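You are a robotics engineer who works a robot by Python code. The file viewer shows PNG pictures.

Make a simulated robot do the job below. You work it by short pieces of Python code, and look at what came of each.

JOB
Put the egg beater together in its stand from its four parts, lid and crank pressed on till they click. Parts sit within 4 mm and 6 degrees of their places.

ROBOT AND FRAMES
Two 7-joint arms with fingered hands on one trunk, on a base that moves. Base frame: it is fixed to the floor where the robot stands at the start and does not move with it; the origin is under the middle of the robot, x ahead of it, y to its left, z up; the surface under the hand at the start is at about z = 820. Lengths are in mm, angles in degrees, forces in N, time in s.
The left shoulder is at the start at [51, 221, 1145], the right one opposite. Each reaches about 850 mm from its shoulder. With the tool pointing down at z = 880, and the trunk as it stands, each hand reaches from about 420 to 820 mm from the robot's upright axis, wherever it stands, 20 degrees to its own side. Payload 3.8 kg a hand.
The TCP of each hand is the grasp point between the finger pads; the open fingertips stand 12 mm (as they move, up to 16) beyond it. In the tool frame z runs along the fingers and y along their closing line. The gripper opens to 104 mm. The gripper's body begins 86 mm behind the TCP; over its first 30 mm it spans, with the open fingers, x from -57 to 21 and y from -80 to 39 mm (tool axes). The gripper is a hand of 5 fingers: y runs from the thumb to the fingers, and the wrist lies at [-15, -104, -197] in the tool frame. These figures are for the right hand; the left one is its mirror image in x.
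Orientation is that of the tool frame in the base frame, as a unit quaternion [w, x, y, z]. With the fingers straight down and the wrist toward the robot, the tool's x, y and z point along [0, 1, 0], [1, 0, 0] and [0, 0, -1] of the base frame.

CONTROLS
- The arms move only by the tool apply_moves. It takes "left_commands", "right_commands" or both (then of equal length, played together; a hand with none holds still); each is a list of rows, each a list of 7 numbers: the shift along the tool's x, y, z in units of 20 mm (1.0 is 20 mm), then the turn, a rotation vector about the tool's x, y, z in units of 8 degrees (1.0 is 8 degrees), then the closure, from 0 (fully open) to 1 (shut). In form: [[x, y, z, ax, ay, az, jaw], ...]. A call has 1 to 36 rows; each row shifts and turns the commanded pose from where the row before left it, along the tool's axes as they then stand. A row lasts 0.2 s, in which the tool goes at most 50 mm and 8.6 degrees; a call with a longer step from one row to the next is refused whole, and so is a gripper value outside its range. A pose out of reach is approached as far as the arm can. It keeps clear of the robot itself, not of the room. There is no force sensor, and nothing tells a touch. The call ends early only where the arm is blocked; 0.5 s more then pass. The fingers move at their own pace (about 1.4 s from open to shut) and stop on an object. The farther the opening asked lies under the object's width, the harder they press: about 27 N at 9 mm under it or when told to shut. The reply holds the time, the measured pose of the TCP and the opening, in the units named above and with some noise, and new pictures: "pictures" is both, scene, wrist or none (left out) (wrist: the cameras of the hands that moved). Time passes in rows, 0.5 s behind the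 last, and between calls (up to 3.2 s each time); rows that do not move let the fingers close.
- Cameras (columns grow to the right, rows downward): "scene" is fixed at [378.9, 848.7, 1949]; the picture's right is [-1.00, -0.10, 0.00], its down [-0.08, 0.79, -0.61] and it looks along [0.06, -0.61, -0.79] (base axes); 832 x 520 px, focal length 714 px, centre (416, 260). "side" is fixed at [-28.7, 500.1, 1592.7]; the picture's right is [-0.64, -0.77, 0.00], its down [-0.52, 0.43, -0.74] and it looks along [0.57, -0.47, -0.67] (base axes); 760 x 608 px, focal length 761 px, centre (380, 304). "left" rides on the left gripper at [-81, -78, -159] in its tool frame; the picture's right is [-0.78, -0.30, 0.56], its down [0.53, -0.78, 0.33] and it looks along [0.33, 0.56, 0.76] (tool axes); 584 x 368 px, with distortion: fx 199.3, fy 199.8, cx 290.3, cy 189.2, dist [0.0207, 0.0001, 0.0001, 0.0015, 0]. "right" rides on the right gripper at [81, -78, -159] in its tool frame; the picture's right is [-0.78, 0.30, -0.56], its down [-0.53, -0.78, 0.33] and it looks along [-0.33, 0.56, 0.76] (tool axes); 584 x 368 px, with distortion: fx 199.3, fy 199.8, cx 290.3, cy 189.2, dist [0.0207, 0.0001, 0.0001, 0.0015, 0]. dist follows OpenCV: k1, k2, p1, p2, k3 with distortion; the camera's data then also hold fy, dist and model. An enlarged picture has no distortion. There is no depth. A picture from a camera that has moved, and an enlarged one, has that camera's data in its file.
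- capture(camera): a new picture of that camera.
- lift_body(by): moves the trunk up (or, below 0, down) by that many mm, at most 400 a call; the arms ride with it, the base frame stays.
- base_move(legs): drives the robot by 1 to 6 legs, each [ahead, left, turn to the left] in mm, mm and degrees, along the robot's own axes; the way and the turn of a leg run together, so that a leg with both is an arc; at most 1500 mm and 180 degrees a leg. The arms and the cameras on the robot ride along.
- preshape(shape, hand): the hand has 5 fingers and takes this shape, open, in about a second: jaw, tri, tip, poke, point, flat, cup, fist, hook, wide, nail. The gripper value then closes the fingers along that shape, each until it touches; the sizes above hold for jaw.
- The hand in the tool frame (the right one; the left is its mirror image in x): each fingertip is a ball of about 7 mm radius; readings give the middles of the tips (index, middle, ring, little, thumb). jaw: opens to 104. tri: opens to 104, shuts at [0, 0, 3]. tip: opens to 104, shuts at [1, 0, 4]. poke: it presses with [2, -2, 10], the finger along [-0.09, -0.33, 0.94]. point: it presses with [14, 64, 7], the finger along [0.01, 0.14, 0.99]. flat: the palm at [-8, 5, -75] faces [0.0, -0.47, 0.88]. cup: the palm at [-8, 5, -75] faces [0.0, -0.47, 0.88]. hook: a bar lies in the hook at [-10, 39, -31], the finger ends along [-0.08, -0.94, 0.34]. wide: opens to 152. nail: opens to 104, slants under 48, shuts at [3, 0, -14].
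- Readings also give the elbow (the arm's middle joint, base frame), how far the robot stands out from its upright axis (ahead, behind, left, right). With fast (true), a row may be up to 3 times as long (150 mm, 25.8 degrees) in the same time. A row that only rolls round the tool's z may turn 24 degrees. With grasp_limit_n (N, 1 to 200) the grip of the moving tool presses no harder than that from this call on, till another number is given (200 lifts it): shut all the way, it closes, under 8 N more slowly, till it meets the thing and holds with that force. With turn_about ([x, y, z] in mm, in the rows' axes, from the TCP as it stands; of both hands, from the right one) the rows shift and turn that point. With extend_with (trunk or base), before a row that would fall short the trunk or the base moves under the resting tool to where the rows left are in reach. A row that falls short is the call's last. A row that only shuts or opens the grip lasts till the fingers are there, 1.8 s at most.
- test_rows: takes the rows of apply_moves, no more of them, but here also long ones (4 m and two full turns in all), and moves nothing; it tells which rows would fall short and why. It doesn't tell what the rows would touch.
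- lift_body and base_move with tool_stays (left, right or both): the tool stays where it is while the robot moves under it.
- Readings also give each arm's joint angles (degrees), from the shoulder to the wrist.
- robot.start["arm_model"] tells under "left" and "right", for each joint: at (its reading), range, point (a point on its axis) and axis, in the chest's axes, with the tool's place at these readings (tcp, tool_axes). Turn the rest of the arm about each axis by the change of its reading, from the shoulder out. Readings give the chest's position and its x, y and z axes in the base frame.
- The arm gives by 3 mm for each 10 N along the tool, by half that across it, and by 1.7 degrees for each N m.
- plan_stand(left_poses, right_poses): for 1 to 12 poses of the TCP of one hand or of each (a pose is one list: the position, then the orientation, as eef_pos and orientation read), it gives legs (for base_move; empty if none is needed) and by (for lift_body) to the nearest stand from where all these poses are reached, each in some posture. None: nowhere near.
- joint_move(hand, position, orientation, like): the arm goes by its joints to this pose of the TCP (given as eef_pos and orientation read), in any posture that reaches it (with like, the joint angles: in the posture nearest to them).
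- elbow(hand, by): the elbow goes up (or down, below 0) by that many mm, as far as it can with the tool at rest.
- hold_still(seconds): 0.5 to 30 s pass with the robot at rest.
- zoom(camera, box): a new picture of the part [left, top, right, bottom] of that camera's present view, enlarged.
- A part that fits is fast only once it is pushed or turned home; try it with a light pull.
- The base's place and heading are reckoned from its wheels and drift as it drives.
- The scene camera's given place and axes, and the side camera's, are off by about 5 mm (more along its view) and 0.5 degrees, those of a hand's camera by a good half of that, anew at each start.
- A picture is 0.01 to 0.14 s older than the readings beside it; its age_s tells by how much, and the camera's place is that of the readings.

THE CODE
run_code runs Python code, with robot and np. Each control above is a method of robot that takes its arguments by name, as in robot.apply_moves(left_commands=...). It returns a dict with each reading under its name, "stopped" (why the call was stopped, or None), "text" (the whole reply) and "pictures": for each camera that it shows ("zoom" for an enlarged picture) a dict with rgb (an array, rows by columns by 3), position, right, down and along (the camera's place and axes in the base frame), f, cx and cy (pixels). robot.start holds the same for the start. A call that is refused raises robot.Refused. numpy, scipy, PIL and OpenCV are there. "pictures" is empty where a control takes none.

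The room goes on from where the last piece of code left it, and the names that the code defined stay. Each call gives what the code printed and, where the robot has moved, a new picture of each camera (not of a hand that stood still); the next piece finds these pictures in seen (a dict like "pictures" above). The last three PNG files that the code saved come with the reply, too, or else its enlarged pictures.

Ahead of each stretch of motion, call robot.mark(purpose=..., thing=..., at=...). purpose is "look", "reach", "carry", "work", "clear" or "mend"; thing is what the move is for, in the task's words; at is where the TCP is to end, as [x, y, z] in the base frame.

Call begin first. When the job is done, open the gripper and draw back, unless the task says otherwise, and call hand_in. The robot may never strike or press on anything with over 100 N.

Request:
begin()

```text
The code runs in /workdir/runs/start0.
time: 0.0
left_eef_pos: [423.3, 239.6, 1143.8]
left_orientation: [0.0, 0.707, 0.707, 0.0]
left_finger_gap: 103.6
left_shape: jaw
left_fingertips: [[-6.3, 57.7, 2.8], [10.8, 59.0, 4.2], [28.1, 60.5, 0.0], [42.2, 57.1, -18.9], [0.8, -58.8, 1.7]]
left_joint angles: [75.6, 56.7, -23.4, 126.5, 72.3, -115.2, 48.0]
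left_elbow: [219.1, 458.4, 1102.8]
right_eef_pos: [574.9, -137.3, 1069.1]
right_orientation: [0.0, 0.707, 0.707, 0.0]
right_finger_gap: 103.6
right_shape: jaw
right_fingertips: [[6.2, 58.2, 2.9], [-10.9, 58.9, 4.2], [-29.1, 58.3, 0.0], [-42.1, 57.6, -19.4], [0.7, -58.8, 1.8]]
right_joint angles: [63.2, 8.7, -17.8, 101.0, 14.8, -115.1, 21.0]
right_elbow: [304.8, -255.6, 999.6]
trunk travel left (down, up): [-223.0, 233.0]
robot x, y, heading: [-0.8, 0.9, -0.0]
stands out: [650.0, 338.0, 539.0, 327.0]
chest position: [12.6, -0.1, 1150.2]
chest axes: [[0.9896, 0.0, -0.1435], [0.0, 1.0, -0.0001], [0.1435, 0.0001, 0.9896]]
at 0 s; pictures: scene, right, left, side
```

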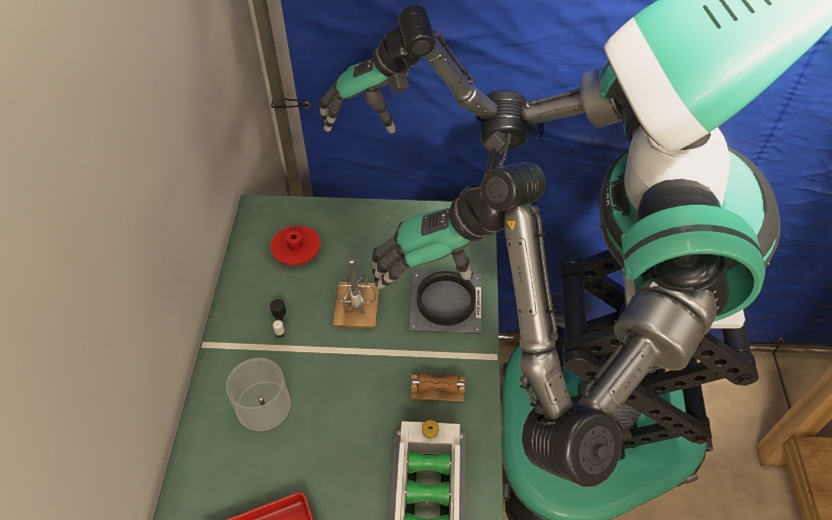

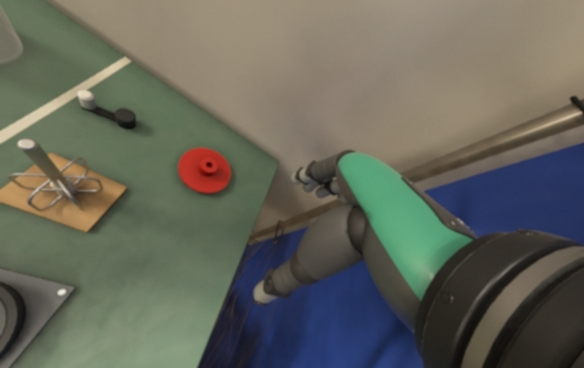

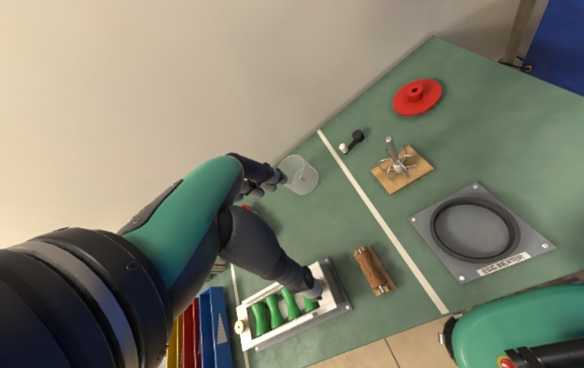

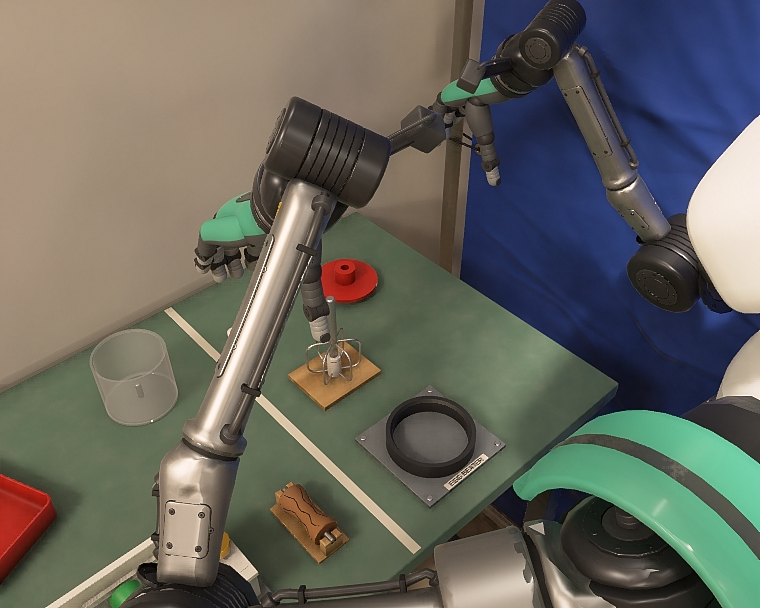

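```python
from PIL import Image
import cv2
print(robot.start.keys())
print(robot.start['arm_model'])
for k,p in robot.start['pictures'].items():
    print(k,{a:b for a,b in p.items() if a!='rgb'})
Z={}
def zm(name,cam,box):
    r=robot.zoom(camera=cam,box=box); p=r['pictures']['zoom']; Z[name]=p
    print(name,p['rgb'].shape,{a:b for a,b in p.items() if a!='rgb'})
    Image.fromarray(p['rgb']).save(name+'.png')
    return p
zm('sc1','scene',[250,205,410,345])
zm('sc2','scene',[200,335,340,445])
zm('sc3','scene',[390,245,510,345])
```

```text
dict_keys(['stopped', 'text', 'time', 'left_eef_pos', 'left_orientation', 'left_finger_gap', 'left_shape', 'left_fingertips', 'left_joint angles', 'left_elbow', 'right_eef_pos', 'right_orientation', 'right_finger_gap', 'right_shape', 'right_fingertips', 'right_joint angles', 'right_elbow', 'trunk travel left (down, up)', 'robot x, y, heading', 'stands out', 'chest position', 'chest axes', 'pictures', 'arm_model'])
{'left': {'at': [75.63, 56.67, -23.41, 126.45, 72.29, -115.17, 47.97], 'range': [[-66.0, 170.0], [-23.0, 147.0], [-147.0, 147.0], [2.0, 144.0], [-164.0, 164.0], [-115.0, 115.0], [-172.0, 172.0]], 'point': [[39.7, 152.0, 0.2], [39.7, 221.0, 0.2], [86.3, 294.2, -11.7], [211.4, 458.5, -15.7], [246.8, 404.1, 71.9], [274.8, 254.2, 234.6], [313.8, 254.2, 195.9]], 'axis': [[0.0, -1.0, -0.0001], [0.248, -0.0001, 0.9688], [-0.5324, -0.8355, 0.1362], [0.6443, -0.5043, -0.575], [-0.1253, 0.6721, -0.7298], [-0.5227, -0.67, -0.5272], [-0.7099, -0.0003, 0.7043]], 'slides': [False, False, False, False, False, False, False], 'tcp': [406.4, 239.2, 54.4], 'tool_axes': [[-0.0006, 1.0, -0.0001], [0.9897, 0.0006, 0.1431], [0.1431, 0.0, -0.9897]]}, 'right': {'at': [63.18, 8.73, -17.77, 101.0, 14.81, -115.11, 21.04], 'range': [[-66.0, 170.0], [-23.0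, 147.0], [-147.0, 147.0], [2.0, 144.0], [-164.0, 164.0], [-115.0, 115.0], [-172.0, 172.0]], 'point': [[39.7, -152.2, 0.2], [39.7, -221.2, 0.2], [116.9, -234.5, -38.8], [311.2, -256.6, -105.4], [370.3, -225.1, -19.4], [435.9, -152.6, 181.1], [474.9, -152.7, 142.4]], 'axis': [[0.0, -1.0, -0.0001], [-0.451, 0.0001, -0.8925], [0.8822, -0.1517, -0.4458], [0.0087, -0.9413, 0.3376], [0.2939, 0.3251, 0.8989], [0.2527, -0.9334, 0.2549], [0.71, -0.0001, -0.7042]], 'slides': [False, False, False, False, False, False, False], 'tcp': [567.5, -137.7, 0.8], 'tool_axes': [[0.0002, 1.0, 0.0], [0.9897, -0.0002, 0.1432], [0.1432, 0.0, -0.9897]]}}
scene {'position': array([ 378.9,  848.7, 1949. ]), 'right': array([-0.9953, -0.0969,  0.    ]), 'down': array([-0.0766,  0.7861, -0.6133]), 'along': array([ 0.0594, -0.6104, -0.7899]), 'f': 714.3, 'cx': 416.0, 'cy': 260.0, 'age_s': 0.031}
right {'position': array([ 495.3,  -55.7, 1228.8]), 'right': array([ 0.2972, -0.7753,  0.5572]), 'down': array([-0.776 , -0.5362, -0.332 ]), 'along': array([ 0.5563, -0.3337, -0.7611]), 'f': 199.3, 'cx': 290.3, 'cy': 189.2, 'fy': 199.8, 'dist': array([0.0207, 0.0001, 0.0001, 0.0015, 0.    ]), 'model': 'radial', 'age_s': 0.037}
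left {'position': array([ 344.4,  160. , 1305.1]), 'right': array([-0.2957, -0.7764, -0.5566]), 'down': array([-0.7768,  0.5346, -0.333 ]), 'along': array([ 0.556 ,  0.3339, -0.7611]), 'f': 199.3, 'cx': 290.3, 'cy': 189.2, 'fy': 199.8, 'dist': array([0.0207, 0.0001, 0.0001, 0.0015, 0.    ]), 'model': 'radial', 'age_s': 0.038}
side {'position': array([ -28.7,  500.1, 1592.7]), 'right': array([-0.6391, -0.7691,  0.    ]), 'down': array([-0.5156,  0.4285, -0.742 ]), 'along': array([ 0.5707, -0.4742, -0.6704]), 'f': 761.2, 'cx': 380.0, 'cy': 304.0, 'age_s': 0.045}
sc1 (520, 832, 3) {'position': array([ 378.9,  848.7, 1949. ]), 'right': array([-0.9953, -0.0969,  0.    ]), 'down': array([-0.0766,  0.7861, -0.6133]), 'along': array([ 0.0594, -0.6104, -0.7899]), 'f': 2653.3, 'cx': 735.4, 'cy': 204.3, 'age_s': 0.031}
sc2 (520, 832, 3) {'position': array([ 378.9,  848.7, 1949. ]), 'right': array([-0.9953, -0.0969,  0.    ]), 'down': array([-0.0766,  0.7861, -0.6133]), 'along': array([ 0.0594, -0.6104, -0.7899]), 'f': 3376.9, 'cx': 1106.2, 'cy': -354.5, 'age_s': 0.031}
sc3 (520, 832, 3) {'position': array([ 378.9,  848.7, 1949. ]), 'right': array([-0.9953, -0.0969,  0.    ]), 'down': array([-0.0766,  0.7861, -0.6133]), 'along': array([ 0.0594, -0.6104, -0.7899]), 'f': 3714.6, 'cx': 239.2, 'cy': 78.0, 'age_s': 0.031}
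at 0 s; pictures: sc1.png, sc2.png, sc3.png
```

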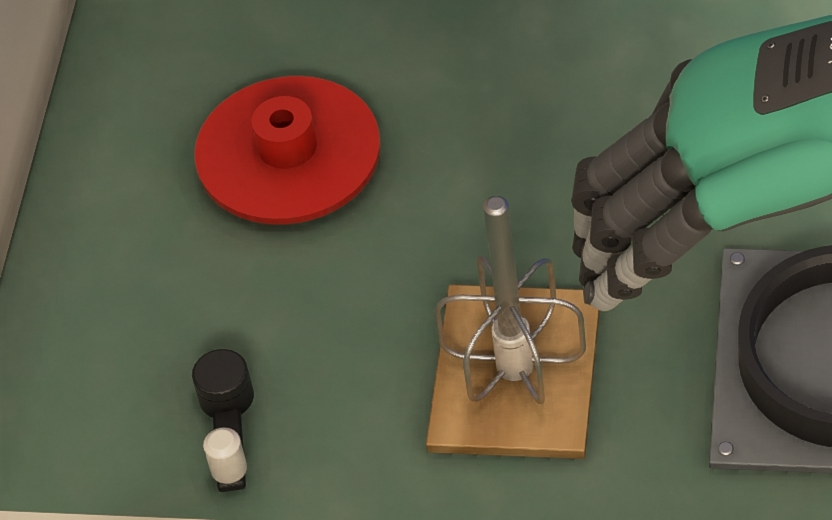

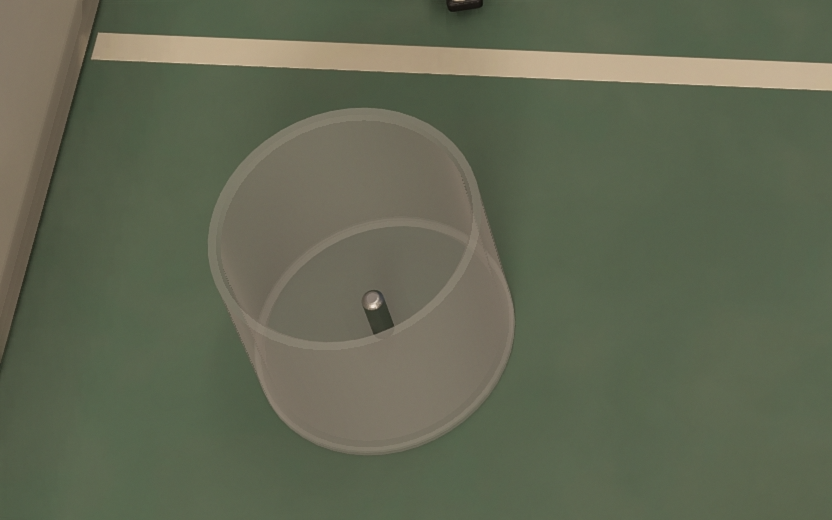

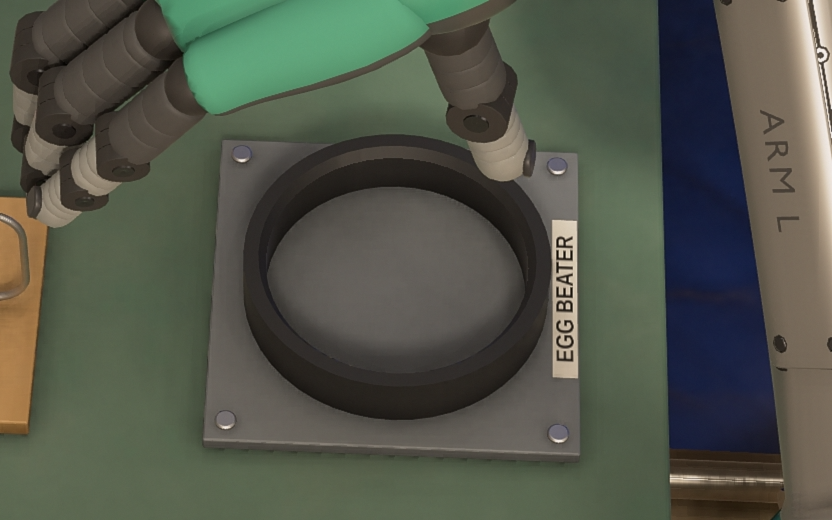

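```python
zm('sd1','side',[270,245,410,420])
zm('sd2','side',[75,320,205,435])
zm('sd3','side',[350,375,515,515])
```

```text
sd1 (608, 760, 3) {'position': array([ -28.7,  500.1, 1592.7]), 'right': array([-0.6391, -0.7691,  0.    ]), 'down': array([-0.5156,  0.4285, -0.742 ]), 'along': array([ 0.5707, -0.4742, -0.6704]), 'f': 2644.7, 'cx': 519.0, 'cy': 205.0, 'age_s': 0.045}
sd2 (608, 760, 3) {'position': array([ -28.7,  500.1, 1592.7]), 'right': array([-0.6391, -0.7691,  0.    ]), 'down': array([-0.5156,  0.4285, -0.742 ]), 'along': array([ 0.5707, -0.4742, -0.6704]), 'f': 4024.6, 'cx': 1648.9, 'cy': -84.6, 'age_s': 0.045}
sd3 (608, 760, 3) {'position': array([ -28.7,  500.1, 1592.7]), 'right': array([-0.6391, -0.7691,  0.    ]), 'down': array([-0.5156,  0.4285, -0.742 ]), 'along': array([ 0.5707, -0.4742, -0.6704]), 'f': 3305.9, 'cx': 152.0, 'cy': -308.3, 'age_s': 0.045}
at 0 s; pictures: sd1.png, sd2.png, sd3.png
```

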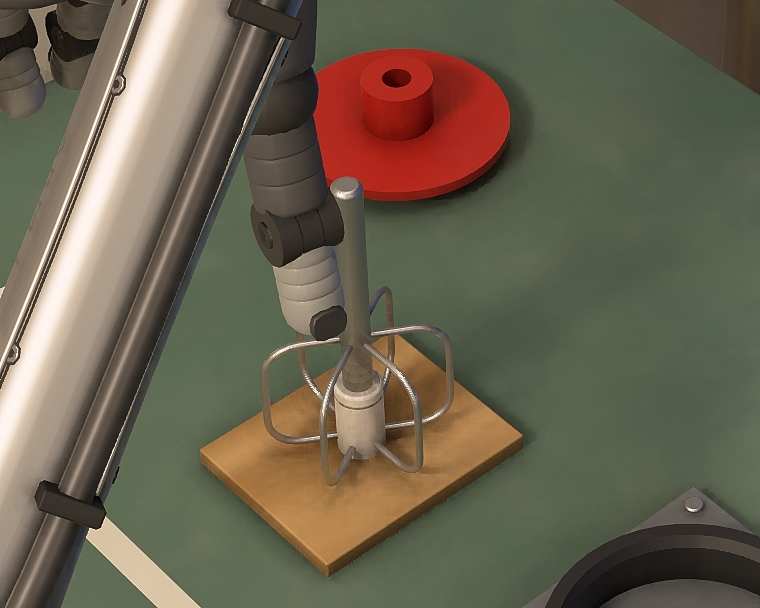

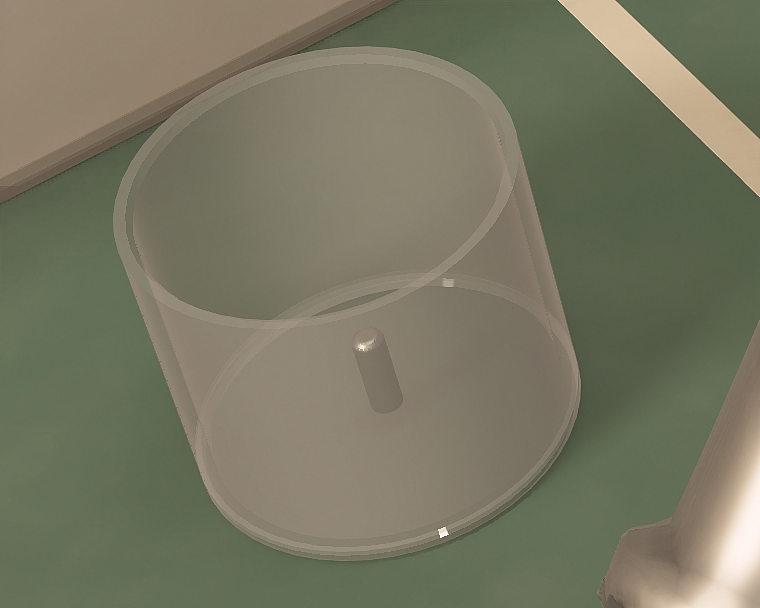

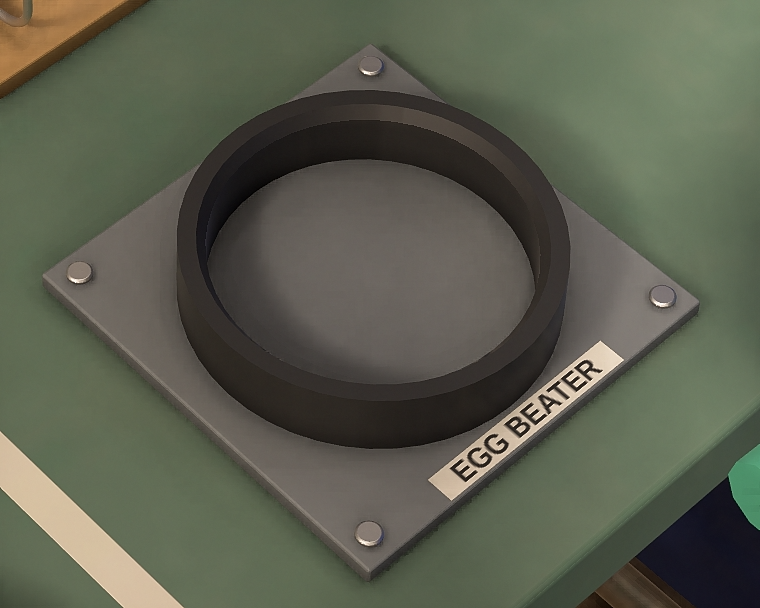

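```python
zm('r1','right',[60,75,160,145])
zm('r2','right',[0,125,140,240])
zm('r3','right',[160,135,250,205])
```

```text
r1 (372, 584, 3) {'position': array([ 495.3,  -55.7, 1228.8]), 'right': array([ 0.2972, -0.7753,  0.5572]), 'down': array([-0.776 , -0.5362, -0.332 ]), 'along': array([ 0.5563, -0.3337, -0.7611]), 'f': 1068.7, 'cx': 1241.4, 'cy': 603.1, 'age_s': 0.037}
r2 (372, 584, 3) {'position': array([ 495.3,  -55.7, 1228.8]), 'right': array([ 0.2972, -0.7753,  0.5572]), 'down': array([-0.776 , -0.5362, -0.332 ]), 'along': array([ 0.5563, -0.3337, -0.7611]), 'f': 654.0, 'cx': 959.4, 'cy': 207.6, 'age_s': 0.037}
r3 (372, 584, 3) {'position': array([ 495.3,  -55.7, 1228.8]), 'right': array([ 0.2972, -0.7753,  0.5572]), 'down': array([-0.776 , -0.5362, -0.332 ]), 'along': array([ 0.5563, -0.3337, -0.7611]), 'f': 1063.8, 'cx': 745.0, 'cy': 288.1, 'age_s': 0.037}
at 0 s; pictures: r1.png, r2.png, r3.png
```

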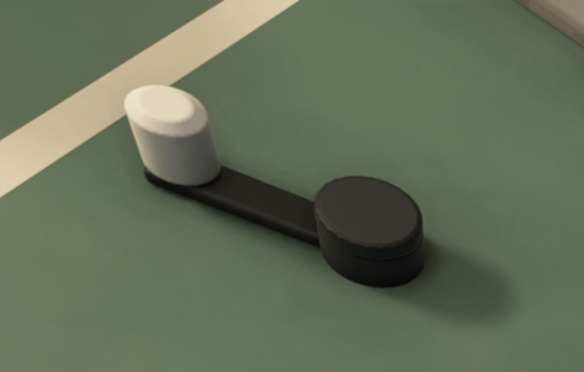

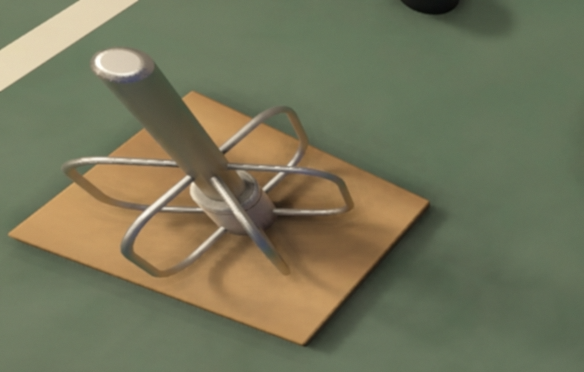

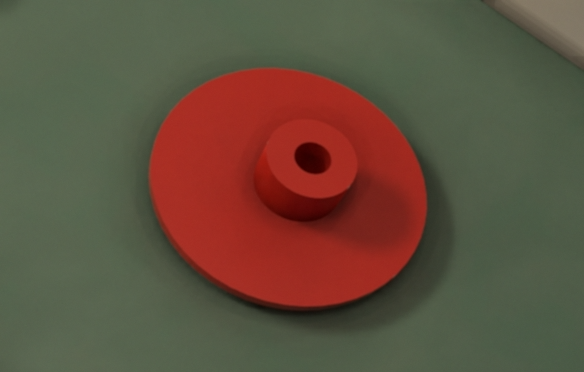

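```python
zm('l1','left',[330,120,440,200])
zm('l2','left',[400,170,570,295])
zm('l3','left',[265,145,335,205])
```

```text
l1 (372, 584, 3) {'position': array([ 344.4,  160. , 1305.1]), 'right': array([-0.2957, -0.7764, -0.5566]), 'down': array([-0.7768,  0.5346, -0.333 ]), 'along': array([ 0.556 ,  0.3339, -0.7611]), 'f': 932.7, 'cx': -145.8, 'cy': 321.7, 'age_s': 0.038}
l2 (372, 584, 3) {'position': array([ 344.4,  160. , 1305.1]), 'right': array([-0.2957, -0.7764, -0.5566]), 'down': array([-0.7768,  0.5346, -0.333 ]), 'along': array([ 0.556 ,  0.3339, -0.7611]), 'f': 602.4, 'cx': -276.3, 'cy': 57.4, 'age_s': 0.038}
l3 (372, 584, 3) {'position': array([ 344.4,  160. , 1305.1]), 'right': array([-0.2957, -0.7764, -0.5566]), 'down': array([-0.7768,  0.5346, -0.333 ]), 'along': array([ 0.556 ,  0.3339, -0.7611]), 'f': 1241.1, 'cx': 231.9, 'cy': 274.1, 'age_s': 0.038}
at 0 s; pictures: l1.png, l2.png, l3.png
```

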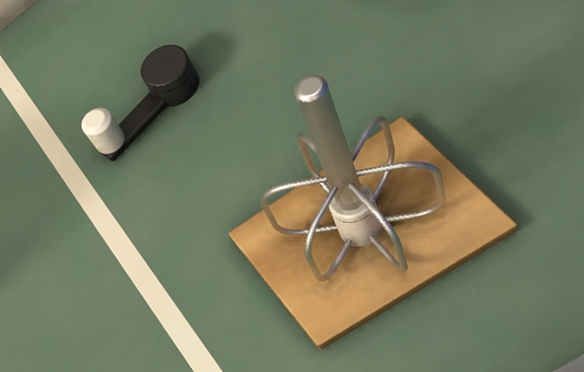

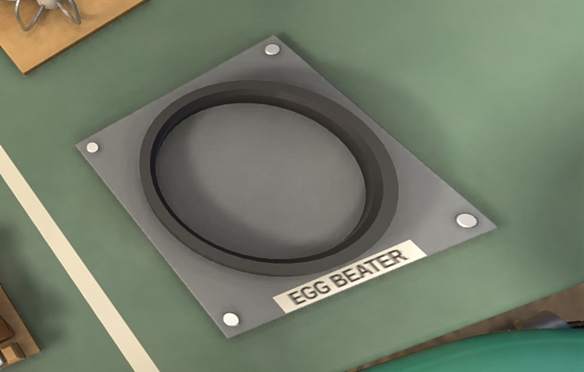

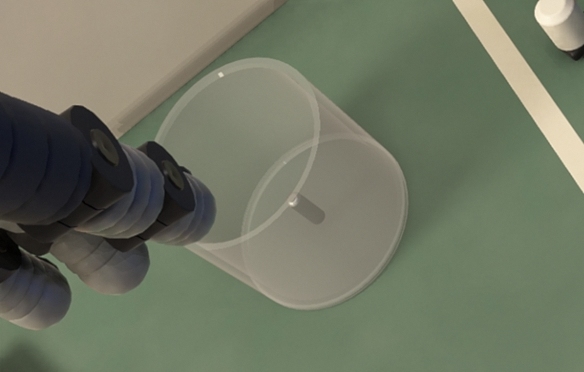

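```python
zm('l4','left',[385,70,450,125])
zm('sc4','scene',[230,280,330,345])
zm('sc5','scene',[250,215,340,275])
```

```text
l4 (372, 584, 3) {'position': array([ 344.4,  160. , 1305.1]), 'right': array([-0.2957, -0.7764, -0.5566]), 'down': array([-0.7768,  0.5346, -0.333 ]), 'along': array([ 0.556 ,  0.3339, -0.7611]), 'f': 1363.9, 'cx': -564.1, 'cy': 803.1, 'age_s': 0.038}
sc4 (520, 832, 3) {'position': array([ 378.9,  848.7, 1949. ]), 'right': array([-0.9953, -0.0969,  0.    ]), 'down': array([-0.0766,  0.7861, -0.6133]), 'along': array([ 0.0594, -0.6104, -0.7899]), 'f': 5714.8, 'cx': 1504.0, 'cy': -160.0, 'age_s': 0.031}
sc5 (520, 832, 3) {'position': array([ 378.9,  848.7, 1949. ]), 'right': array([-0.9953, -0.0969,  0.    ]), 'down': array([-0.0766,  0.7861, -0.6133]), 'along': array([ 0.0594, -0.6104, -0.7899]), 'f': 6191.0, 'cx': 1464.7, 'cy': 390.0, 'age_s': 0.031}
at 0 s; pictures: l4.png, sc4.png, sc5.png
```

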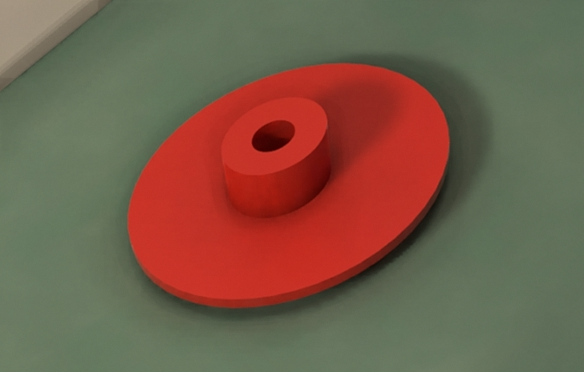

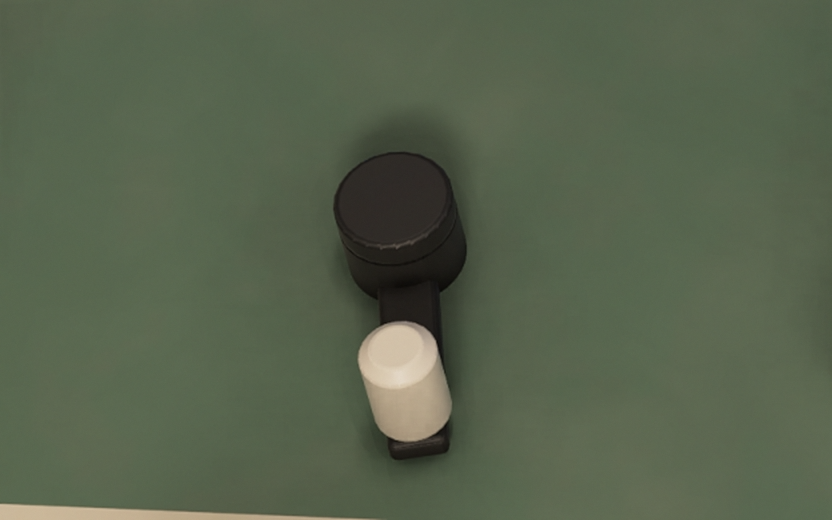

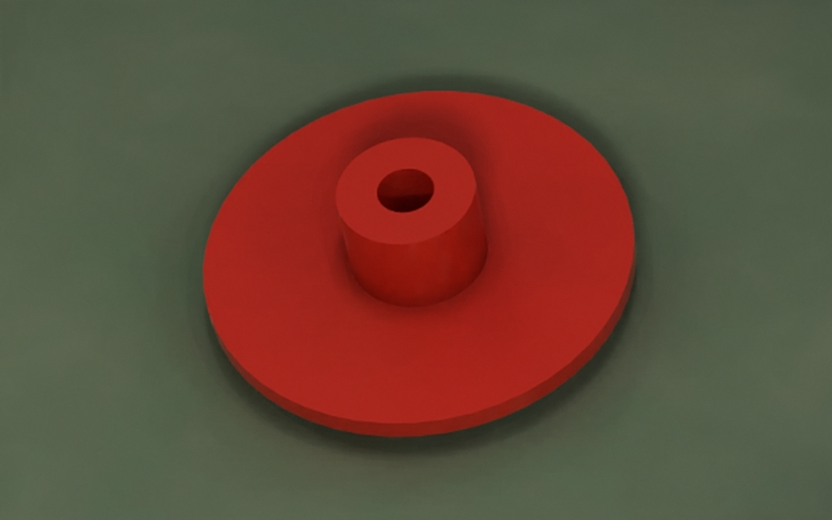

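```python
from scipy.spatial.transform import Rotation as Rot
from scipy.optimize import least_squares
np.set_printoptions(precision=2,suppress=True,linewidth=160)
def camR(p):
    M=np.array([p['right'],p['down'],p['along']],float).T
    u,s,vt=np.linalg.svd(M); return u@vt
def proj(p,X,corr=None):
    R=camR(p); c=np.array(p['position'],float)
    if corr is not None:
        c=c+R@corr[:3]; R=R@Rot.from_rotvec(np.radians(corr[3:6])).as_matrix()
    Y=(np.atleast_2d(X)-c)@R
    x=Y[:,0]/Y[:,2]; y=Y[:,1]/Y[:,2]
    fy=p.get('fy',p['f'])
    if 'dist' in p:
        k1,k2,p1,p2,k3=p['dist']; r2=x*x+y*y; d=1+k1*r2+k2*r2**2+k3*r2**3
        x,y=x*d+2*p1*x*y+p2*(r2+2*x*x), y*d+p1*(r2+2*y*y)+2*p2*x*y
    return np.stack([p['f']*x+p['cx'],fy*y+p['cy']],1)
def ray(p,uv,corr=None):
    R=camR(p); c=np.array(p['position'],float)
    if corr is not None:
        c=c+R@corr[:3]; R=R@Rot.from_rotvec(np.radians(corr[3:6])).as_matrix()
    if 'dist' in p:
        K=np.array([[p['f'],0,p['cx']],[0,p['fy'],p['cy']],[0,0,1.]])
        x,y=cv2.undistortPoints(np.array([[uv]],float),K,np.array(p['dist'],float))[0,0]
    else: x,y=(uv[0]-p['cx'])/p['f'],(uv[1]-p['cy'])/p['f']
    d=R@np.array([x,y,1.]); return c,d/np.linalg.norm(d)
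def onz(p,uv,z,corr=None):
    c,d=ray(p,uv,corr); return c+d*(z-c[2])/d[2]
def tri(rs):
    A=np.zeros((3,3));b=np.zeros(3)
    for c,d in rs:
        M=np.eye(3)-np.outer(d,d);A+=M;b+=M@c
    return np.linalg.solve(A,b)
def camof(n):
    return {'sc':'scene','sd':'side'}.get(n[:2], {'l':'left','r':'right'}.get(n[0]))
obs={
'sA':{'sc3':(241.5,153.5),'sd3':(370.5,65),'l2':(272,48.5)},
'sB':{'sc3':(225,419.5),'sd3':(79,271),'l2':(92,147)},
'sC':{'sc3':(558.5,433),'sd3':(368.5,532.5),'l2':(231,319)},
'sD':{'sc3':(557,165.5),'sd3':(662.5,295.5),'l2':(466.5,220)},
'w1':{'sc1':(427,446),'sd1':(200,454),'l1':(229,235),'r2':(192,91)},
'w2':{'sc1':(585,452),'sd1':(328,567),'l1':(319,346),'r2':(8,235)},
'w3':{'sd1':(523,437),'l1':(517,226),'r2':(304,345)},
'w4':{'sc1':(448,286),'l1':(402,117),'r2':(430,202)},
'shaft':{'sc1':(496.5,205),'sd1':(346,185),'l1':(310,86),'r2':(119,62)},
'lid':{'sc5':(405.5,190),'sd1':(396.5,77.5),'l4':(273,135.5),'r3':(312.5,157.5)},
'hub':{'sc4':(393,198),'r1':(368,211),'l1':(166,66)},
'knob':{'sc4':(396,347),'r1':(160,103),'l1':(96,118)},
'pin':{'sc2':(373,298),'sd2':(367,338),'l3':(293,200)},
}
cams=['scene','side','left','right']
def BA(obs):
    names=list(obs)
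    X0=np.array([tri([ray(Z[k],uv) for k,uv in obs[n].items()]) for n in names])
    sig={'scene':[5,5,8,.5,.5,.5],'side':[5,5,8,.5,.5,.5],'left':[3,3,4,.3,.3,.3],'right':[3,3,4,.3,.3,.3]}
    def res(v):
        C={c:v[6*i:6*i+6] for i,c in enumerate(cams)}; X=v[24:].reshape(-1,3); r=[]
        for n,x in zip(names,X):
            for k,uv in obs[n].items(): r+=list((proj(Z[k],x,C[camof(k)])[0]-np.array(uv)-0.0)/1.0)
        for c in cams: r+=list(C[c]/sig[c])
        return np.array(r)
    s=least_squares(res,np.r_[np.zeros(24),X0.ravel()])
    C={c:s.x[6*i:6*i+6] for i,c in enumerate(cams)}; X=dict(zip(names,s.x[24:].reshape(-1,3)))
    cov=np.linalg.inv(s.jac.T@s.jac); sd=np.sqrt(np.diag(cov))[24:].reshape(-1,3)
    for n,x0,e in zip(names,X0,sd): print(n,x0,X[n],e,[ (k,np.round(proj(Z[k],X[n],C[camof(k)])[0]-uv,1).tolist()) for k,uv in obs[n].items()])
    print(C); return C,X
C,X=BA(obs)
```

```text
sA [459.1    9.34 814.09] [455.76  13.2  826.02] [2.78 2.72 4.58] [('sc3', [-0.0, 0.1]), ('sd3', [0.0, -0.1]), ('l2', [0.1, 0.1])]
sB [452.74 131.6  818.42] [450.41 132.44 826.65] [2.72 2.52 4.37] [('sc3', [0.1, -0.2]), ('sd3', [-0.2, 0.2]), ('l2', [0.2, -0.2])]
sC [332.69 126.33 818.39] [331.33 127.41 827.36] [2.64 2.52 4.34] [('sc3', [-0.1, 0.2]), ('sd3', [0.1, -0.1]), ('l2', [-0.1, 0.2])]
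sD [338.31   4.14 814.33] [336.64   8.19 826.78] [2.67 2.73 4.54] [('sc3', [0.4, 0.4]), ('sd3', [0.0, -0.2]), ('l2', [0.0, -0.4])]
w1 [600.63 145.29 820.74] [600.23 144.06 823.69] [3.12 2.58 4.49] [('sc1', [-0.4, 0.8]), ('sd1', [-0.2, -0.6]), ('l1', [0.5, -0.4]), ('r2', [-0.4, 0.7])]
w2 [520.84 141.44 821.8 ] [520.79 140.23 824.76] [2.86 2.53 4.39] [('sc1', [-0.8, -0.1]), ('sd1', [-0.3, -0.1]), ('l1', [0.2, 0.1]), ('r2', [-0.2, 0.5])]
w3 [524.37  41.42 821.  ] [525.37  40.8  824.37] [2.88 2.62 4.45] [('sd1', [0.3, 0.5]), ('l1', [0.2, -0.6]), ('r2', [-0.3, -0.6])]
w4 [607.1   45.57 820.51] [605.31  44.27 823.81] [3.16 2.66 4.6 ] [('sc1', [0.4, 0.3]), ('l1', [0.5, 0.1]), ('r2', [0.1, -0.8])]
shaft [563.51  93.84 958.5 ] [563.19  92.73 961.21] [2.75 2.36 3.57] [('sc1', [-0.9, -0.9]), ('sd1', [0.0, 0.1]), ('l1', [0.0, 0.6]), ('r2', [-0.1, 0.2])]
lid [709.72 -37.71 846.98] [706.8  -36.73 853.21] [3.65 2.91 4.64] [('sc5', [-0.4, -0.4]), ('sd1', [0.2, 0.2]), ('l4', [0.4, 0.5]), ('r3', [-0.3, -0.4])]
hub [710.4  121.27 837.69] [708.59 119.45 840.51] [3.56 2.64 4.5 ] [('sc4', [0.4, 0.2]), ('r1', [0.1, 0.4]), ('l1', [-1.1, -0.9])]
knob [696.81 169.98 851.77] [695.33 168.19 853.55] [3.46 2.61 4.37] [('sc4', [0.4, -0.2]), ('r1', [0.6, -0.3]), ('l1', [-1.1, 1.2])]
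pin [695.22 316.6  843.82] [692.83 316.   848.53] [3.46 2.85 4.35] [('sc2', [0.3, 0.1]), ('sd2', [-0.0, 0.1]), ('l3', [-0.1, -0.6])]
{'scene': array([-0.23, -0.68, -2.75,  0.08,  0.16,  0.08]), 'side': array([-1.32, -2.84,  2.75,  0.08, -0.08, -0.18]), 'left': array([ 1.41,  1.  , -3.76,  0.02, -0.07, -0.13]), 'right': array([-1.58, -1.27,  2.31, -0.07,  0.12,  0.08])}
at 0 s; pictures: none, as the robot has not moved
```

```python
from scipy.ndimage import map_coordinates, gaussian_filter
def circ(c,r,n=180,ax=None,a0=0,a1=360):
    t=np.radians(np.linspace(a0,a1,n,endpoint=(a1-a0<360)))
    P=np.stack([r*np.cos(t),r*np.sin(t),0*t],1)
    if ax is not None: P=P@ax.T
    return P+np.array(c)
def cdist(p,uv,c,r,corr,ax=None):
    Q=proj(p,circ(c,r,720,ax),corr); out=[]
    for u in uv:
        d=np.linalg.norm(Q-u,axis=1); i=d.argmin(); t=Q[(i+1)%720]-Q[i-1]; t/=np.linalg.norm(t)
        out.append(t[0]*(u-Q[i])[1]-t[1]*(u-Q[i])[0])
    return np.array(out)
def fitc(pts,c0,r0,fixxy=False):
    def res(v):
        c=v[:3] if not fixxy else np.r_[c0[:2],v[2]]
        return np.concatenate([cdist(Z[k],np.array(u,float),c,v[3],C[camof(k)]) for k,u in pts.items()])
    s=least_squares(res,np.r_[c0,r0],diff_step=1e-4); 
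    return s.x,np.sqrt(np.mean(s.fun**2))
G={}
G['cup_top_out']=fitc({'sc2':[(208,247),(365,108),(480,205),(328,350),(240,162),(440,300)],'sd2':[(113,222),(365,46),(519,152),(265,329),(200,95),(440,279)],'l3':[(257,58),(320,125),(222,247)]},np.r_[693,316,900.],46)
G['cup_top_in']=fitc({'sc2':[(216,246),(365,116),(473,205),(330,342)],'sd2':[(125,222),(365,55),(508,152),(267,320)]},np.r_[693,316,900.],43)
G['cup_bot']=fitc({'sc2':[(514,322),(372,455),(280,417),(480,405)],'sd2':[(581,388),(345,561),(220,512),(520,496)],'l3':[(408,200),(312,310),(380,273)]},np.r_[693,316,820.],46)
G['ring_top_out']=fitc({'sc3':[(244,258),(395,134),(551,265),(397,386)],'sd3':[(177,238),(372,90),(571,243),(372,401)],'l2':[(139,165),(245,81),(399,192),(290,276)]},np.r_[393,70,845.],55)
G['ring_top_in']=fitc({'sc3':[(258,258),(395,146),(537,265),(397,373)],'sd3':[(195,236),(372,104),(553,243),(372,384)]},np.r_[393,70,845.],50)
G['ring_floor']=fitc({'sc3':[(396,186),(300,221),(500,229),(268,272)],'sd3':[(365,159),(250,198),(490,203),(208,256)],'l2':[(238,103),(365,195),(157,170)]},np.r_[393,70,825.],48)
G['lid_top']=fitc({'sc5':[(203,270),(440,91),(635,243),(398,423)],'l4':[(128,217),(345,64),(450,137),(228,299)],'r3':[(150,170),(270,68),(427,205)],'sd1':[(400,48),(510,116),(400,192)]},np.r_[707,-37,835.],46)
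G['boss_top']=fitc({'sc5':[(336,196),(414,137),(476,184),(398,244)],'l4':[(222,150),(295,98),(328,120),(255,175)],'r3':[(266,152),(305,119),(358,165),(319,198)],'sd1':[(360,78),(397,55),(433,77),(397,101)]},np.r_[707,-37,853.],15)
G['boss_hole']=fitc({'sc5':[(377,192),(408,168),(434,188),(403,212)],'l4':[(252,141),(281,121),(295,130),(265,151)],'r3':[(294,155),(310,142),(331,160),(315,173)],'sd1':[(382,78),(397,69),(411,77),(397,87)]},np.r_[707,-37,853.],6)
G['hub_top']=fitc({'sc4':[(334,206),(400,152),(455,198),(388,250)],'r1':[(314,205),(357,176),(423,220),(380,248)],'l1':[(141,72),(170,45),(193,64)]},np.r_[708,119,840.],13)
G['hub_bot']=fitc({'sc4':[(466,250),(450,283),(365,291),(350,272)],'r1':[(425,260),(385,286),(335,268)],'l1':[(199,83),(173,106)]},np.r_[708,119,820.],13,True)
G['knob_top']=fitc({'sc4':[(358,360),(402,321),(438,352),(395,389)],'r1':[(125,104),(208,117),(175,137)]},np.r_[695,168,850.],8)
G['knob_bot']=fitc({'sc4':[(452,405),(410,441),(377,425)],'r1':[(221,170),(190,185),(150,172)]},np.r_[695.3,168.2,825.],8,True)
for k,v in G.items(): print(k,v)
for nm,k,a,b in [('shaft','sd1',(331,188),(363,186)),('shaft','sc1',(484,207),(509,206)),('shaft','l1',(293,92),(328,85)),('pin','sd2',(352,345),(384,338)),('pin','sc2',(362,302),(384,298))]:
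    z=X[nm][2]-2; print(nm,k,np.linalg.norm(onz(Z[k],a,z,C[camof(k)])-onz(Z[k],b,z,C[camof(k)])))
def zat(k,uv,xy):
    c,d=ray(Z[k],uv,C[camof(k)]); t=((np.array(xy)-c[:2])@d[:2])/(d[:2]@d[:2]); return c+t*d
print('whisk wires top',zat('sd1',(357,338),X['shaft'][:2]),'hub top',zat('sd1',(359,388),X['shaft'][:2]),'hub bot',zat('sd1',(362,443),X['shaft'][:2]))
print('hub w',zat('sd1',(335,397),X['shaft'][:2]),zat('sd1',(384,395),X['shaft'][:2]))
print('pin bot',zat('sd2',(387,401),X['pin'][:2]))
print('loop', zat('sc1',(437,325),[601,92]), zat('sc1',(585,325),[525,92]))
```

```text
cup_top_out (array([693.9 , 315.74, 902.43,  46.91]), np.float64(0.8663039372416471))
cup_top_in (array([693.5 , 315.92, 902.75,  44.14]), np.float64(0.8048054106852627))
cup_bot (array([693.36, 315.98, 819.84,  47.07]), np.float64(0.4843968136033346))
ring_top_out (array([393.19,  70.41, 847.5 ,  55.92]), np.float64(0.7341828579148373))
ring_top_in (array([393.52,  69.97, 846.93,  50.64]), np.float64(0.7461970769831557))
ring_floor (array([392.93,  70.35, 825.58,  47.85]), np.float64(0.9669183416744181))
lid_top (array([706.69, -36.94, 829.79,  50.13]), np.float64(0.6181506607355075))
boss_top (array([706.78, -36.95, 852.83,  16.06]), np.float64(0.4638103723379468))
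boss_hole (array([706.82, -36.8 , 853.04,   6.47]), np.float64(0.434673667417421))
hub_top (array([708.67, 119.31, 839.47,  14.03]), np.float64(1.444424986335036))
hub_bot (array([ 708.  , -970.95,  819.81,   14.6 ]), np.float64(2.592170826421794))
knob_top (array([695.83, 167.7 , 849.42,   9.02]), np.float64(0.7592227336542707))
knob_bot (array([  695.3 , -3107.74,   827.74,     9.3 ]), np.float64(1.8569830849100395))
shaft sd1 11.541171956598879
shaft sc1 11.821947445323719
shaft l1 12.524289116667116
pin sd2 7.736211997967777
pin sc2 7.873754482158035
whisk wires top [562.7   92.02 883.58] hub top [562.87  92.27 856.37] hub bot [562.89  92.3  825.24]
hub w [568.15 100.11 852.31] [557.36  84.53 851.79]
pin bot [692.81 315.96 825.01]
loop [600.65  91.9  856.17] [524.84  91.97 866.45]
at 0 s; pictures: none, as the robot has not moved
```

```python
def q2R(q): return Rot.from_quat([q[1],q[2],q[3],q[0]]).as_matrix()
def R2q(R):
    q=Rot.from_matrix(R).as_quat(); return [q[3],q[0],q[1],q[2]]
R0=np.array([[0,1,0],[1,0,0],[0,0,-1.]]).T
def Ry(yaw): return Rot.from_euler('z',yaw,degrees=True).as_matrix()@R0
for i in range(4):
    r=robot.capture(camera='left'); p=r['pictures']['left']
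    print(p['position'],p['along'],p['right'],{k:v for k,v in r.items() if k not in('pictures','text')})
print(r['text'])
for h,pos,yaws in [('left',[693,316,885],[0,-20,20]),('left',[393,70,890],[0,-20,-45,-70]),('left',[393,70,960],[0,-20,-45,-70]),('right',[563,93,940],[0,20,45]),('right',[393,70,945],[0,20,45,70]),('right',[393,70,1050],[0,20,45,70]),('right',[707,-37,843],[0,20,45]),('right',[708,119,832],[15,45]),('left',[708,119,832],[15,-15])]:
    for y in yaws:
        r=robot.plan_stand(**{h+'_poses':[list(map(float,pos))+list(map(float,R2q(Ry(y))))]})
        print(h,pos,y,r['text'][:200])
```

```text
[ 344.4  160.  1305.1] [ 0.56  0.33 -0.76] [-0.3  -0.78 -0.56] {'stopped': None, 'taken': ''}
[ 344.4  160.  1305.1] [ 0.56  0.33 -0.76] [-0.3  -0.78 -0.56] {'stopped': None, 'taken': ''}
[ 344.4  160.  1305.1] [ 0.56  0.33 -0.76] [-0.3  -0.78 -0.56] {'stopped': None, 'taken': ''}
[ 344.4  160.  1305.1] [ 0.56  0.33 -0.76] [-0.3  -0.78 -0.56] {'stopped': None, 'taken': ''}
taken
left [693, 316, 885] 0 legs: []
by: -200.0
left [693, 316, 885] -20 legs: [[75.0, 75.0, 0.0]]
by: 0.0
left [693, 316, 885] 20 legs: []
by: -200.0
left [393, 70, 890] 0 legs: []
by: 0.0
left [393, 70, 890] -20 legs: []
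by: 0.0
left [393, 70, 890] -45 legs: []
by: 0.0
left [393, 70, 890] -70 legs: []
by: 0.0
left [393, 70, 960] 0 legs: []
by: 0.0
left [393, 70, 960] -20 legs: []
by: 0.0
left [393, 70, 960] -45 legs: []
by: 0.0
left [393, 70, 960] -70 legs: []
by: 0.0
right [563, 93, 940] 0 legs: []
by: -100.0
right [563, 93, 940] 20 legs: []
by: 0.0
right [563, 93, 940] 45 legs: []
by: -100.0
right [393, 70, 945] 0 legs: []
by: 0.0
right [393, 70, 945] 20 legs: []
by: 0.0
right [393, 70, 945] 45 legs: []
by: 0.0
right [393, 70, 945] 70 legs: []
by: 0.0
right [393, 70, 1050] 0 legs: []
by: 0.0
right [393, 70, 1050] 20 legs: []
by: 0.0
right [393, 70, 1050] 45 legs: []
by: 0.0
right [393, 70, 1050] 70 legs: []
by: 0.0
right [707, -37, 843] 0 legs: [[75.0, 75.0, 0.0]]
by: 0.0
right [707, -37, 843] 20 legs: [[75.0, 75.0, 0.0]]
by: 0.0
right [707, -37, 843] 45 legs: [[75.0, 75.0, 0.0]]
by: -100.0
right [708, 119, 832] 15 legs: [[75.0, 75.0, 0.0]]
by: -100.0
right [708, 119, 832] 45 legs: [[150.0, 150.0, 0.0]]
by: 0.0
left [708, 119, 832] 15 legs: []
by: -200.0
left [708, 119, 832] -15 legs: []
by: -200.0
at 0 s; pictures: scene, side
```

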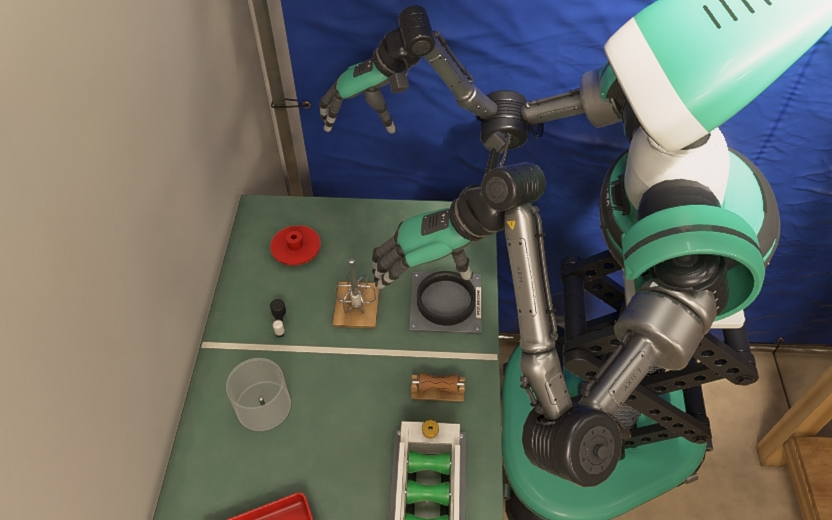

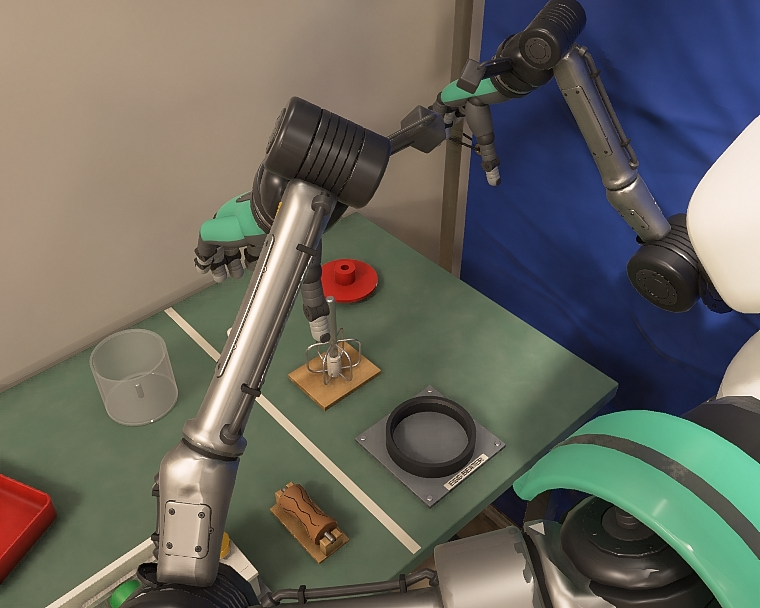

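```python
AM=robot.start['arm_model']
S=robot.start
state={'last':S}
cmd={h:(np.array(S[h+'_eef_pos'],float),q2R(S[h+'_orientation'])) for h in('left','right')}
jaw={'left':0.0,'right':0.0}
def rows_from(P,poses):
    p,R=P; rows=[]
    for (p2,R2,j) in poses:
        d=R.T@(np.array(p2)-p)/20; w=Rot.from_matrix(R.T@R2).as_rotvec(degrees=True)/8
        rows.append([float(a) for a in (*d,*w,j)]); p,R=np.array(p2,float),R2
    return rows
def FK(h,q):
    m=AM[h]; R=np.eye(3); t=np.zeros(3); pts=[]
    for i in range(7):
        a=np.array(m['axis'][i]); a/=np.linalg.norm(a); p=np.array(m['point'][i])
        pts.append(R@p+t)
        Ri=Rot.from_rotvec(a*np.radians(q[i]-m['at'][i])).as_matrix()
        t=R@(p-Ri@p)+t; R=R@Ri
    return R@np.array(m['tcp'])+t,R@np.array(m['tool_axes']).T,np.array(pts)
def IK(h,p,Rt,st=None,q0=None):
    st=st or state['last']; cp=np.array(st['chest position']); cR=np.array(st['chest axes']).T
    q0=np.array(st[h+'_joint angles']) if q0 is None else q0
    rg=np.array(AM[h]['range'])
    def res(q):
        a,b,_=FK(h,q); return np.r_[cR@a+cp-p,300*Rot.from_matrix((cR@b).T@Rt).as_rotvec(),0.002*(q-q0)]
    s=least_squares(res,np.clip(q0,rg[:,0]+.5,rg[:,1]-.5),bounds=(rg[:,0],rg[:,1]))
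    return s.x,np.linalg.norm(s.fun[:6]),FK(h,s.x)[2]@cR.T+cp
print(np.array(S['chest axes']).T@FK('left',S['left_joint angles'])[0]+S['chest position'])
for h,pos,yaws in [('left',[693,316,885],[0,20]),('left',[393,70,890],[0,-20,-45]),('right',[563,93,940],[0,20,45]),('right',[393,70,945],[0,20,45]),('right',[707,-37,843],[0,20]),('right',[708,119,832],[15]),('left',[708,119,832],[15,-15])]:
    for y in yaws:
        q,e,pts=IK(h,np.array(pos),Ry(y))
        r=robot.test_rows(**{h+'_commands':rows_from(cmd[h],[(pos,Ry(y),0)])})
        print(h,pos,y,q,round(e,1),'|',r['text'][:400].replace('\n',' '))
```

```text
[ 422.34  239.21 1145.49]
left [693, 316, 885] 0 [ 66.28  38.65 -43.48  66.43  47.59 -65.16  15.54] 0.0 | every row is in reach left fingertips at the last pose, as now bent (base frame): [[749.0, 310.0, 884.0], [750.0, 327.0, 883.0], [751.0, 344.0, 887.0], [748.0, 359.0, 906.0], [632.0, 316.0, 885.0]]
left [693, 316, 885] 20 [ 67.97  37.02 -47.87  68.39  35.34 -71.84  41.22] 0.0 | every row is in reach left fingertips at the last pose, as now bent (base frame): [[748.0, 330.0, 884.0], [743.0, 346.0, 883.0], [738.0, 363.0, 887.0], [730.0, 376.0, 906.0], [636.0, 296.0, 885.0]]
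left [393, 70, 890] 0 [  52.92   40.93  -61.83  138.12   25.78 -102.57   72.8 ] 0.0 | every row is in reach left fingertips at the last pose, as now bent (base frame): [[450.0, 64.0, 889.0], [451.0, 81.0, 888.0], [452.0, 98.0, 892.0], [449.0, 113.0, 911.0], [333.0, 70.0, 890.0]]
left [393, 70, 890] -20 [ 48.82  47.67 -55.51 139.13  34.15 -87.21  52.74] 0.0 | every row is in reach left fingertips at the last pose, as now bent (base frame): [[444.0, 44.0, 889.0], [451.0, 60.0, 888.0], [457.0, 75.0, 892.0], [460.0, 91.0, 911.0], [336.0, 90.0, 890.0]]
left [393, 70, 890] -45 [ 45.59  52.21 -48.49 135.49  51.58 -73.22  23.03] 0.0 | every row is in reach left fingertips at the last pose, as now bent (base frame): [[428.0, 24.0, 889.0], [441.0, 36.0, 888.0], [454.0, 47.0, 892.0], [462.0, 60.0, 911.0], [350.0, 111.0, 890.0]]
right [563, 93, 940] 0 [ 56.6  -11.65 -41.09  82.71  -1.14 -98.88  42.23] 0.0 | every row is in reach right fingertips at the last pose, as now bent (base frame): [[620.0, 99.0, 937.0], [621.0, 82.0, 936.0], [621.0, 65.0, 940.0], [619.0, 50.0, 959.0], [503.0, 93.0, 938.0]]
right [563, 93, 940] 20 [ 55.19  -8.18 -37.85  85.87  10.06 -92.52  23.54] 0.0 | every row is in reach right fingertips at the last pose, as now bent (base frame): [[614.0, 118.0, 937.0], [621.0, 103.0, 936.0], [627.0, 87.0, 940.0], [630.0, 72.0, 959.0], [506.0, 73.0, 938.0]]
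right [563, 93, 940] 45 [ 55.76  -6.81 -32.4   83.2   25.67 -88.6   -2.6 ] 0.0 | every row is in reach right fingertips at the last pose, as now bent (base frame): [[598.0, 138.0, 937.0], [611.0, 127.0, 936.0], [623.0, 115.0, 940.0], [632.0, 103.0, 959.0], [520.0, 51.0, 938.0]]
right [393, 70, 945] 0 [  70.55   10.82  -70.87  119.73   30.47 -115.     82.72] 0.0 | every row is in reach right fingertips at the last pose, as now bent (base frame): [[450.0, 76.0, 942.0], [451.0, 59.0, 941.0], [451.0, 42.0, 945.0], [449.0, 27.0, 964.0], [333.0, 70.0, 944.0]]
right [393, 70, 945] 20 [  41.42    0.73  -49.69  123.68    7.06 -112.5    36.62] 0.0 | every row is in reach right fingertips at the last pose, as now bent (base frame): [[444.0, 95.0, 942.0], [451.0, 80.0, 941.0], [457.0, 64.0, 945.0], [460.0, 49.0, 964.0], [336.0, 50.0, 944.0]]
right [393, 70, 945] 45 [  40.43    4.09  -42.86  123.64   24.55 -104.18   15.25] 0.0 | every row is in reach right fingertips at the last pose, as now bent (base frame): [[428.0, 115.0, 942.0], [441.0, 104.0, 941.0], [453.0, 92.0, 945.0], [462.0, 80.0, 964.0], [350.0, 28.0, 944.0]]
right [707, -37, 843] 0 [ 62.9   -4.81 -28.36  50.85   4.55 -68.7   26.79] 0.0 | every row is in reach right fingertips at the last pose, as now bent (base frame): [[764.0, -31.0, 840.0], [765.0, -48.0, 839.0], [765.0, -65.0, 843.0], [763.0, -80.0, 862.0], [647.0, -37.0, 841.0]]
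right [707, -37, 843] 20 [ 63.02  -3.17 -23.85  49.85  17.54 -65.1    0.65] 0.0 | every row is in reach right fingertips at the last pose, as now bent (base frame): [[758.0, -12.0, 840.0], [765.0, -28.0, 839.0], [771.0, -43.0, 843.0], [774.0, -58.0, 862.0], [650.0, -58.0, 841.0]]
right [708, 119, 832] 15 [ 82.37 -22.89 -54.71  10.96  32.73 -46.11  23.41] 18.7 | right hand would fall short: row 1 (row 1: joint 2 at its end (1 is at the shoulder); short by 28.0 mm and 1.0 degrees; the last pose is in reach with the trunk moved by -50.0 mm; with extend_with the robot looks for a place from which the rows are in reach) right fingertips at the last pose, as now bent (base frame): [[761.0, 139.0, 829.0], [766.0, 123.0, 828.0], [771.0, 107.0, 832.0], [773.0, 92
left [708, 119, 832] 15 [ 71.39  14.37 -59.32  56.29  26.75 -69.43  53.36] 0.0 | every row is in reach left fingertips at the last pose, as now bent (base frame): [[764.0, 128.0, 831.0], [761.0, 145.0, 830.0], [757.0, 161.0, 834.0], [750.0, 175.0, 853.0], [649.0, 104.0, 832.0]]
left [708, 119, 832] -15 [ 68.91  18.41 -52.93  56.62  43.62 -58.55  14.52] 0.0 | every row is in reach left fingertips at the last pose, as now bent (base frame): [[761.0, 98.0, 831.0], [766.0, 114.0, 830.0], [772.0, 130.0, 834.0], [773.0, 146.0, 853.0], [649.0, 134.0, 832.0]]
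at 0 s; pictures: scene, side
```

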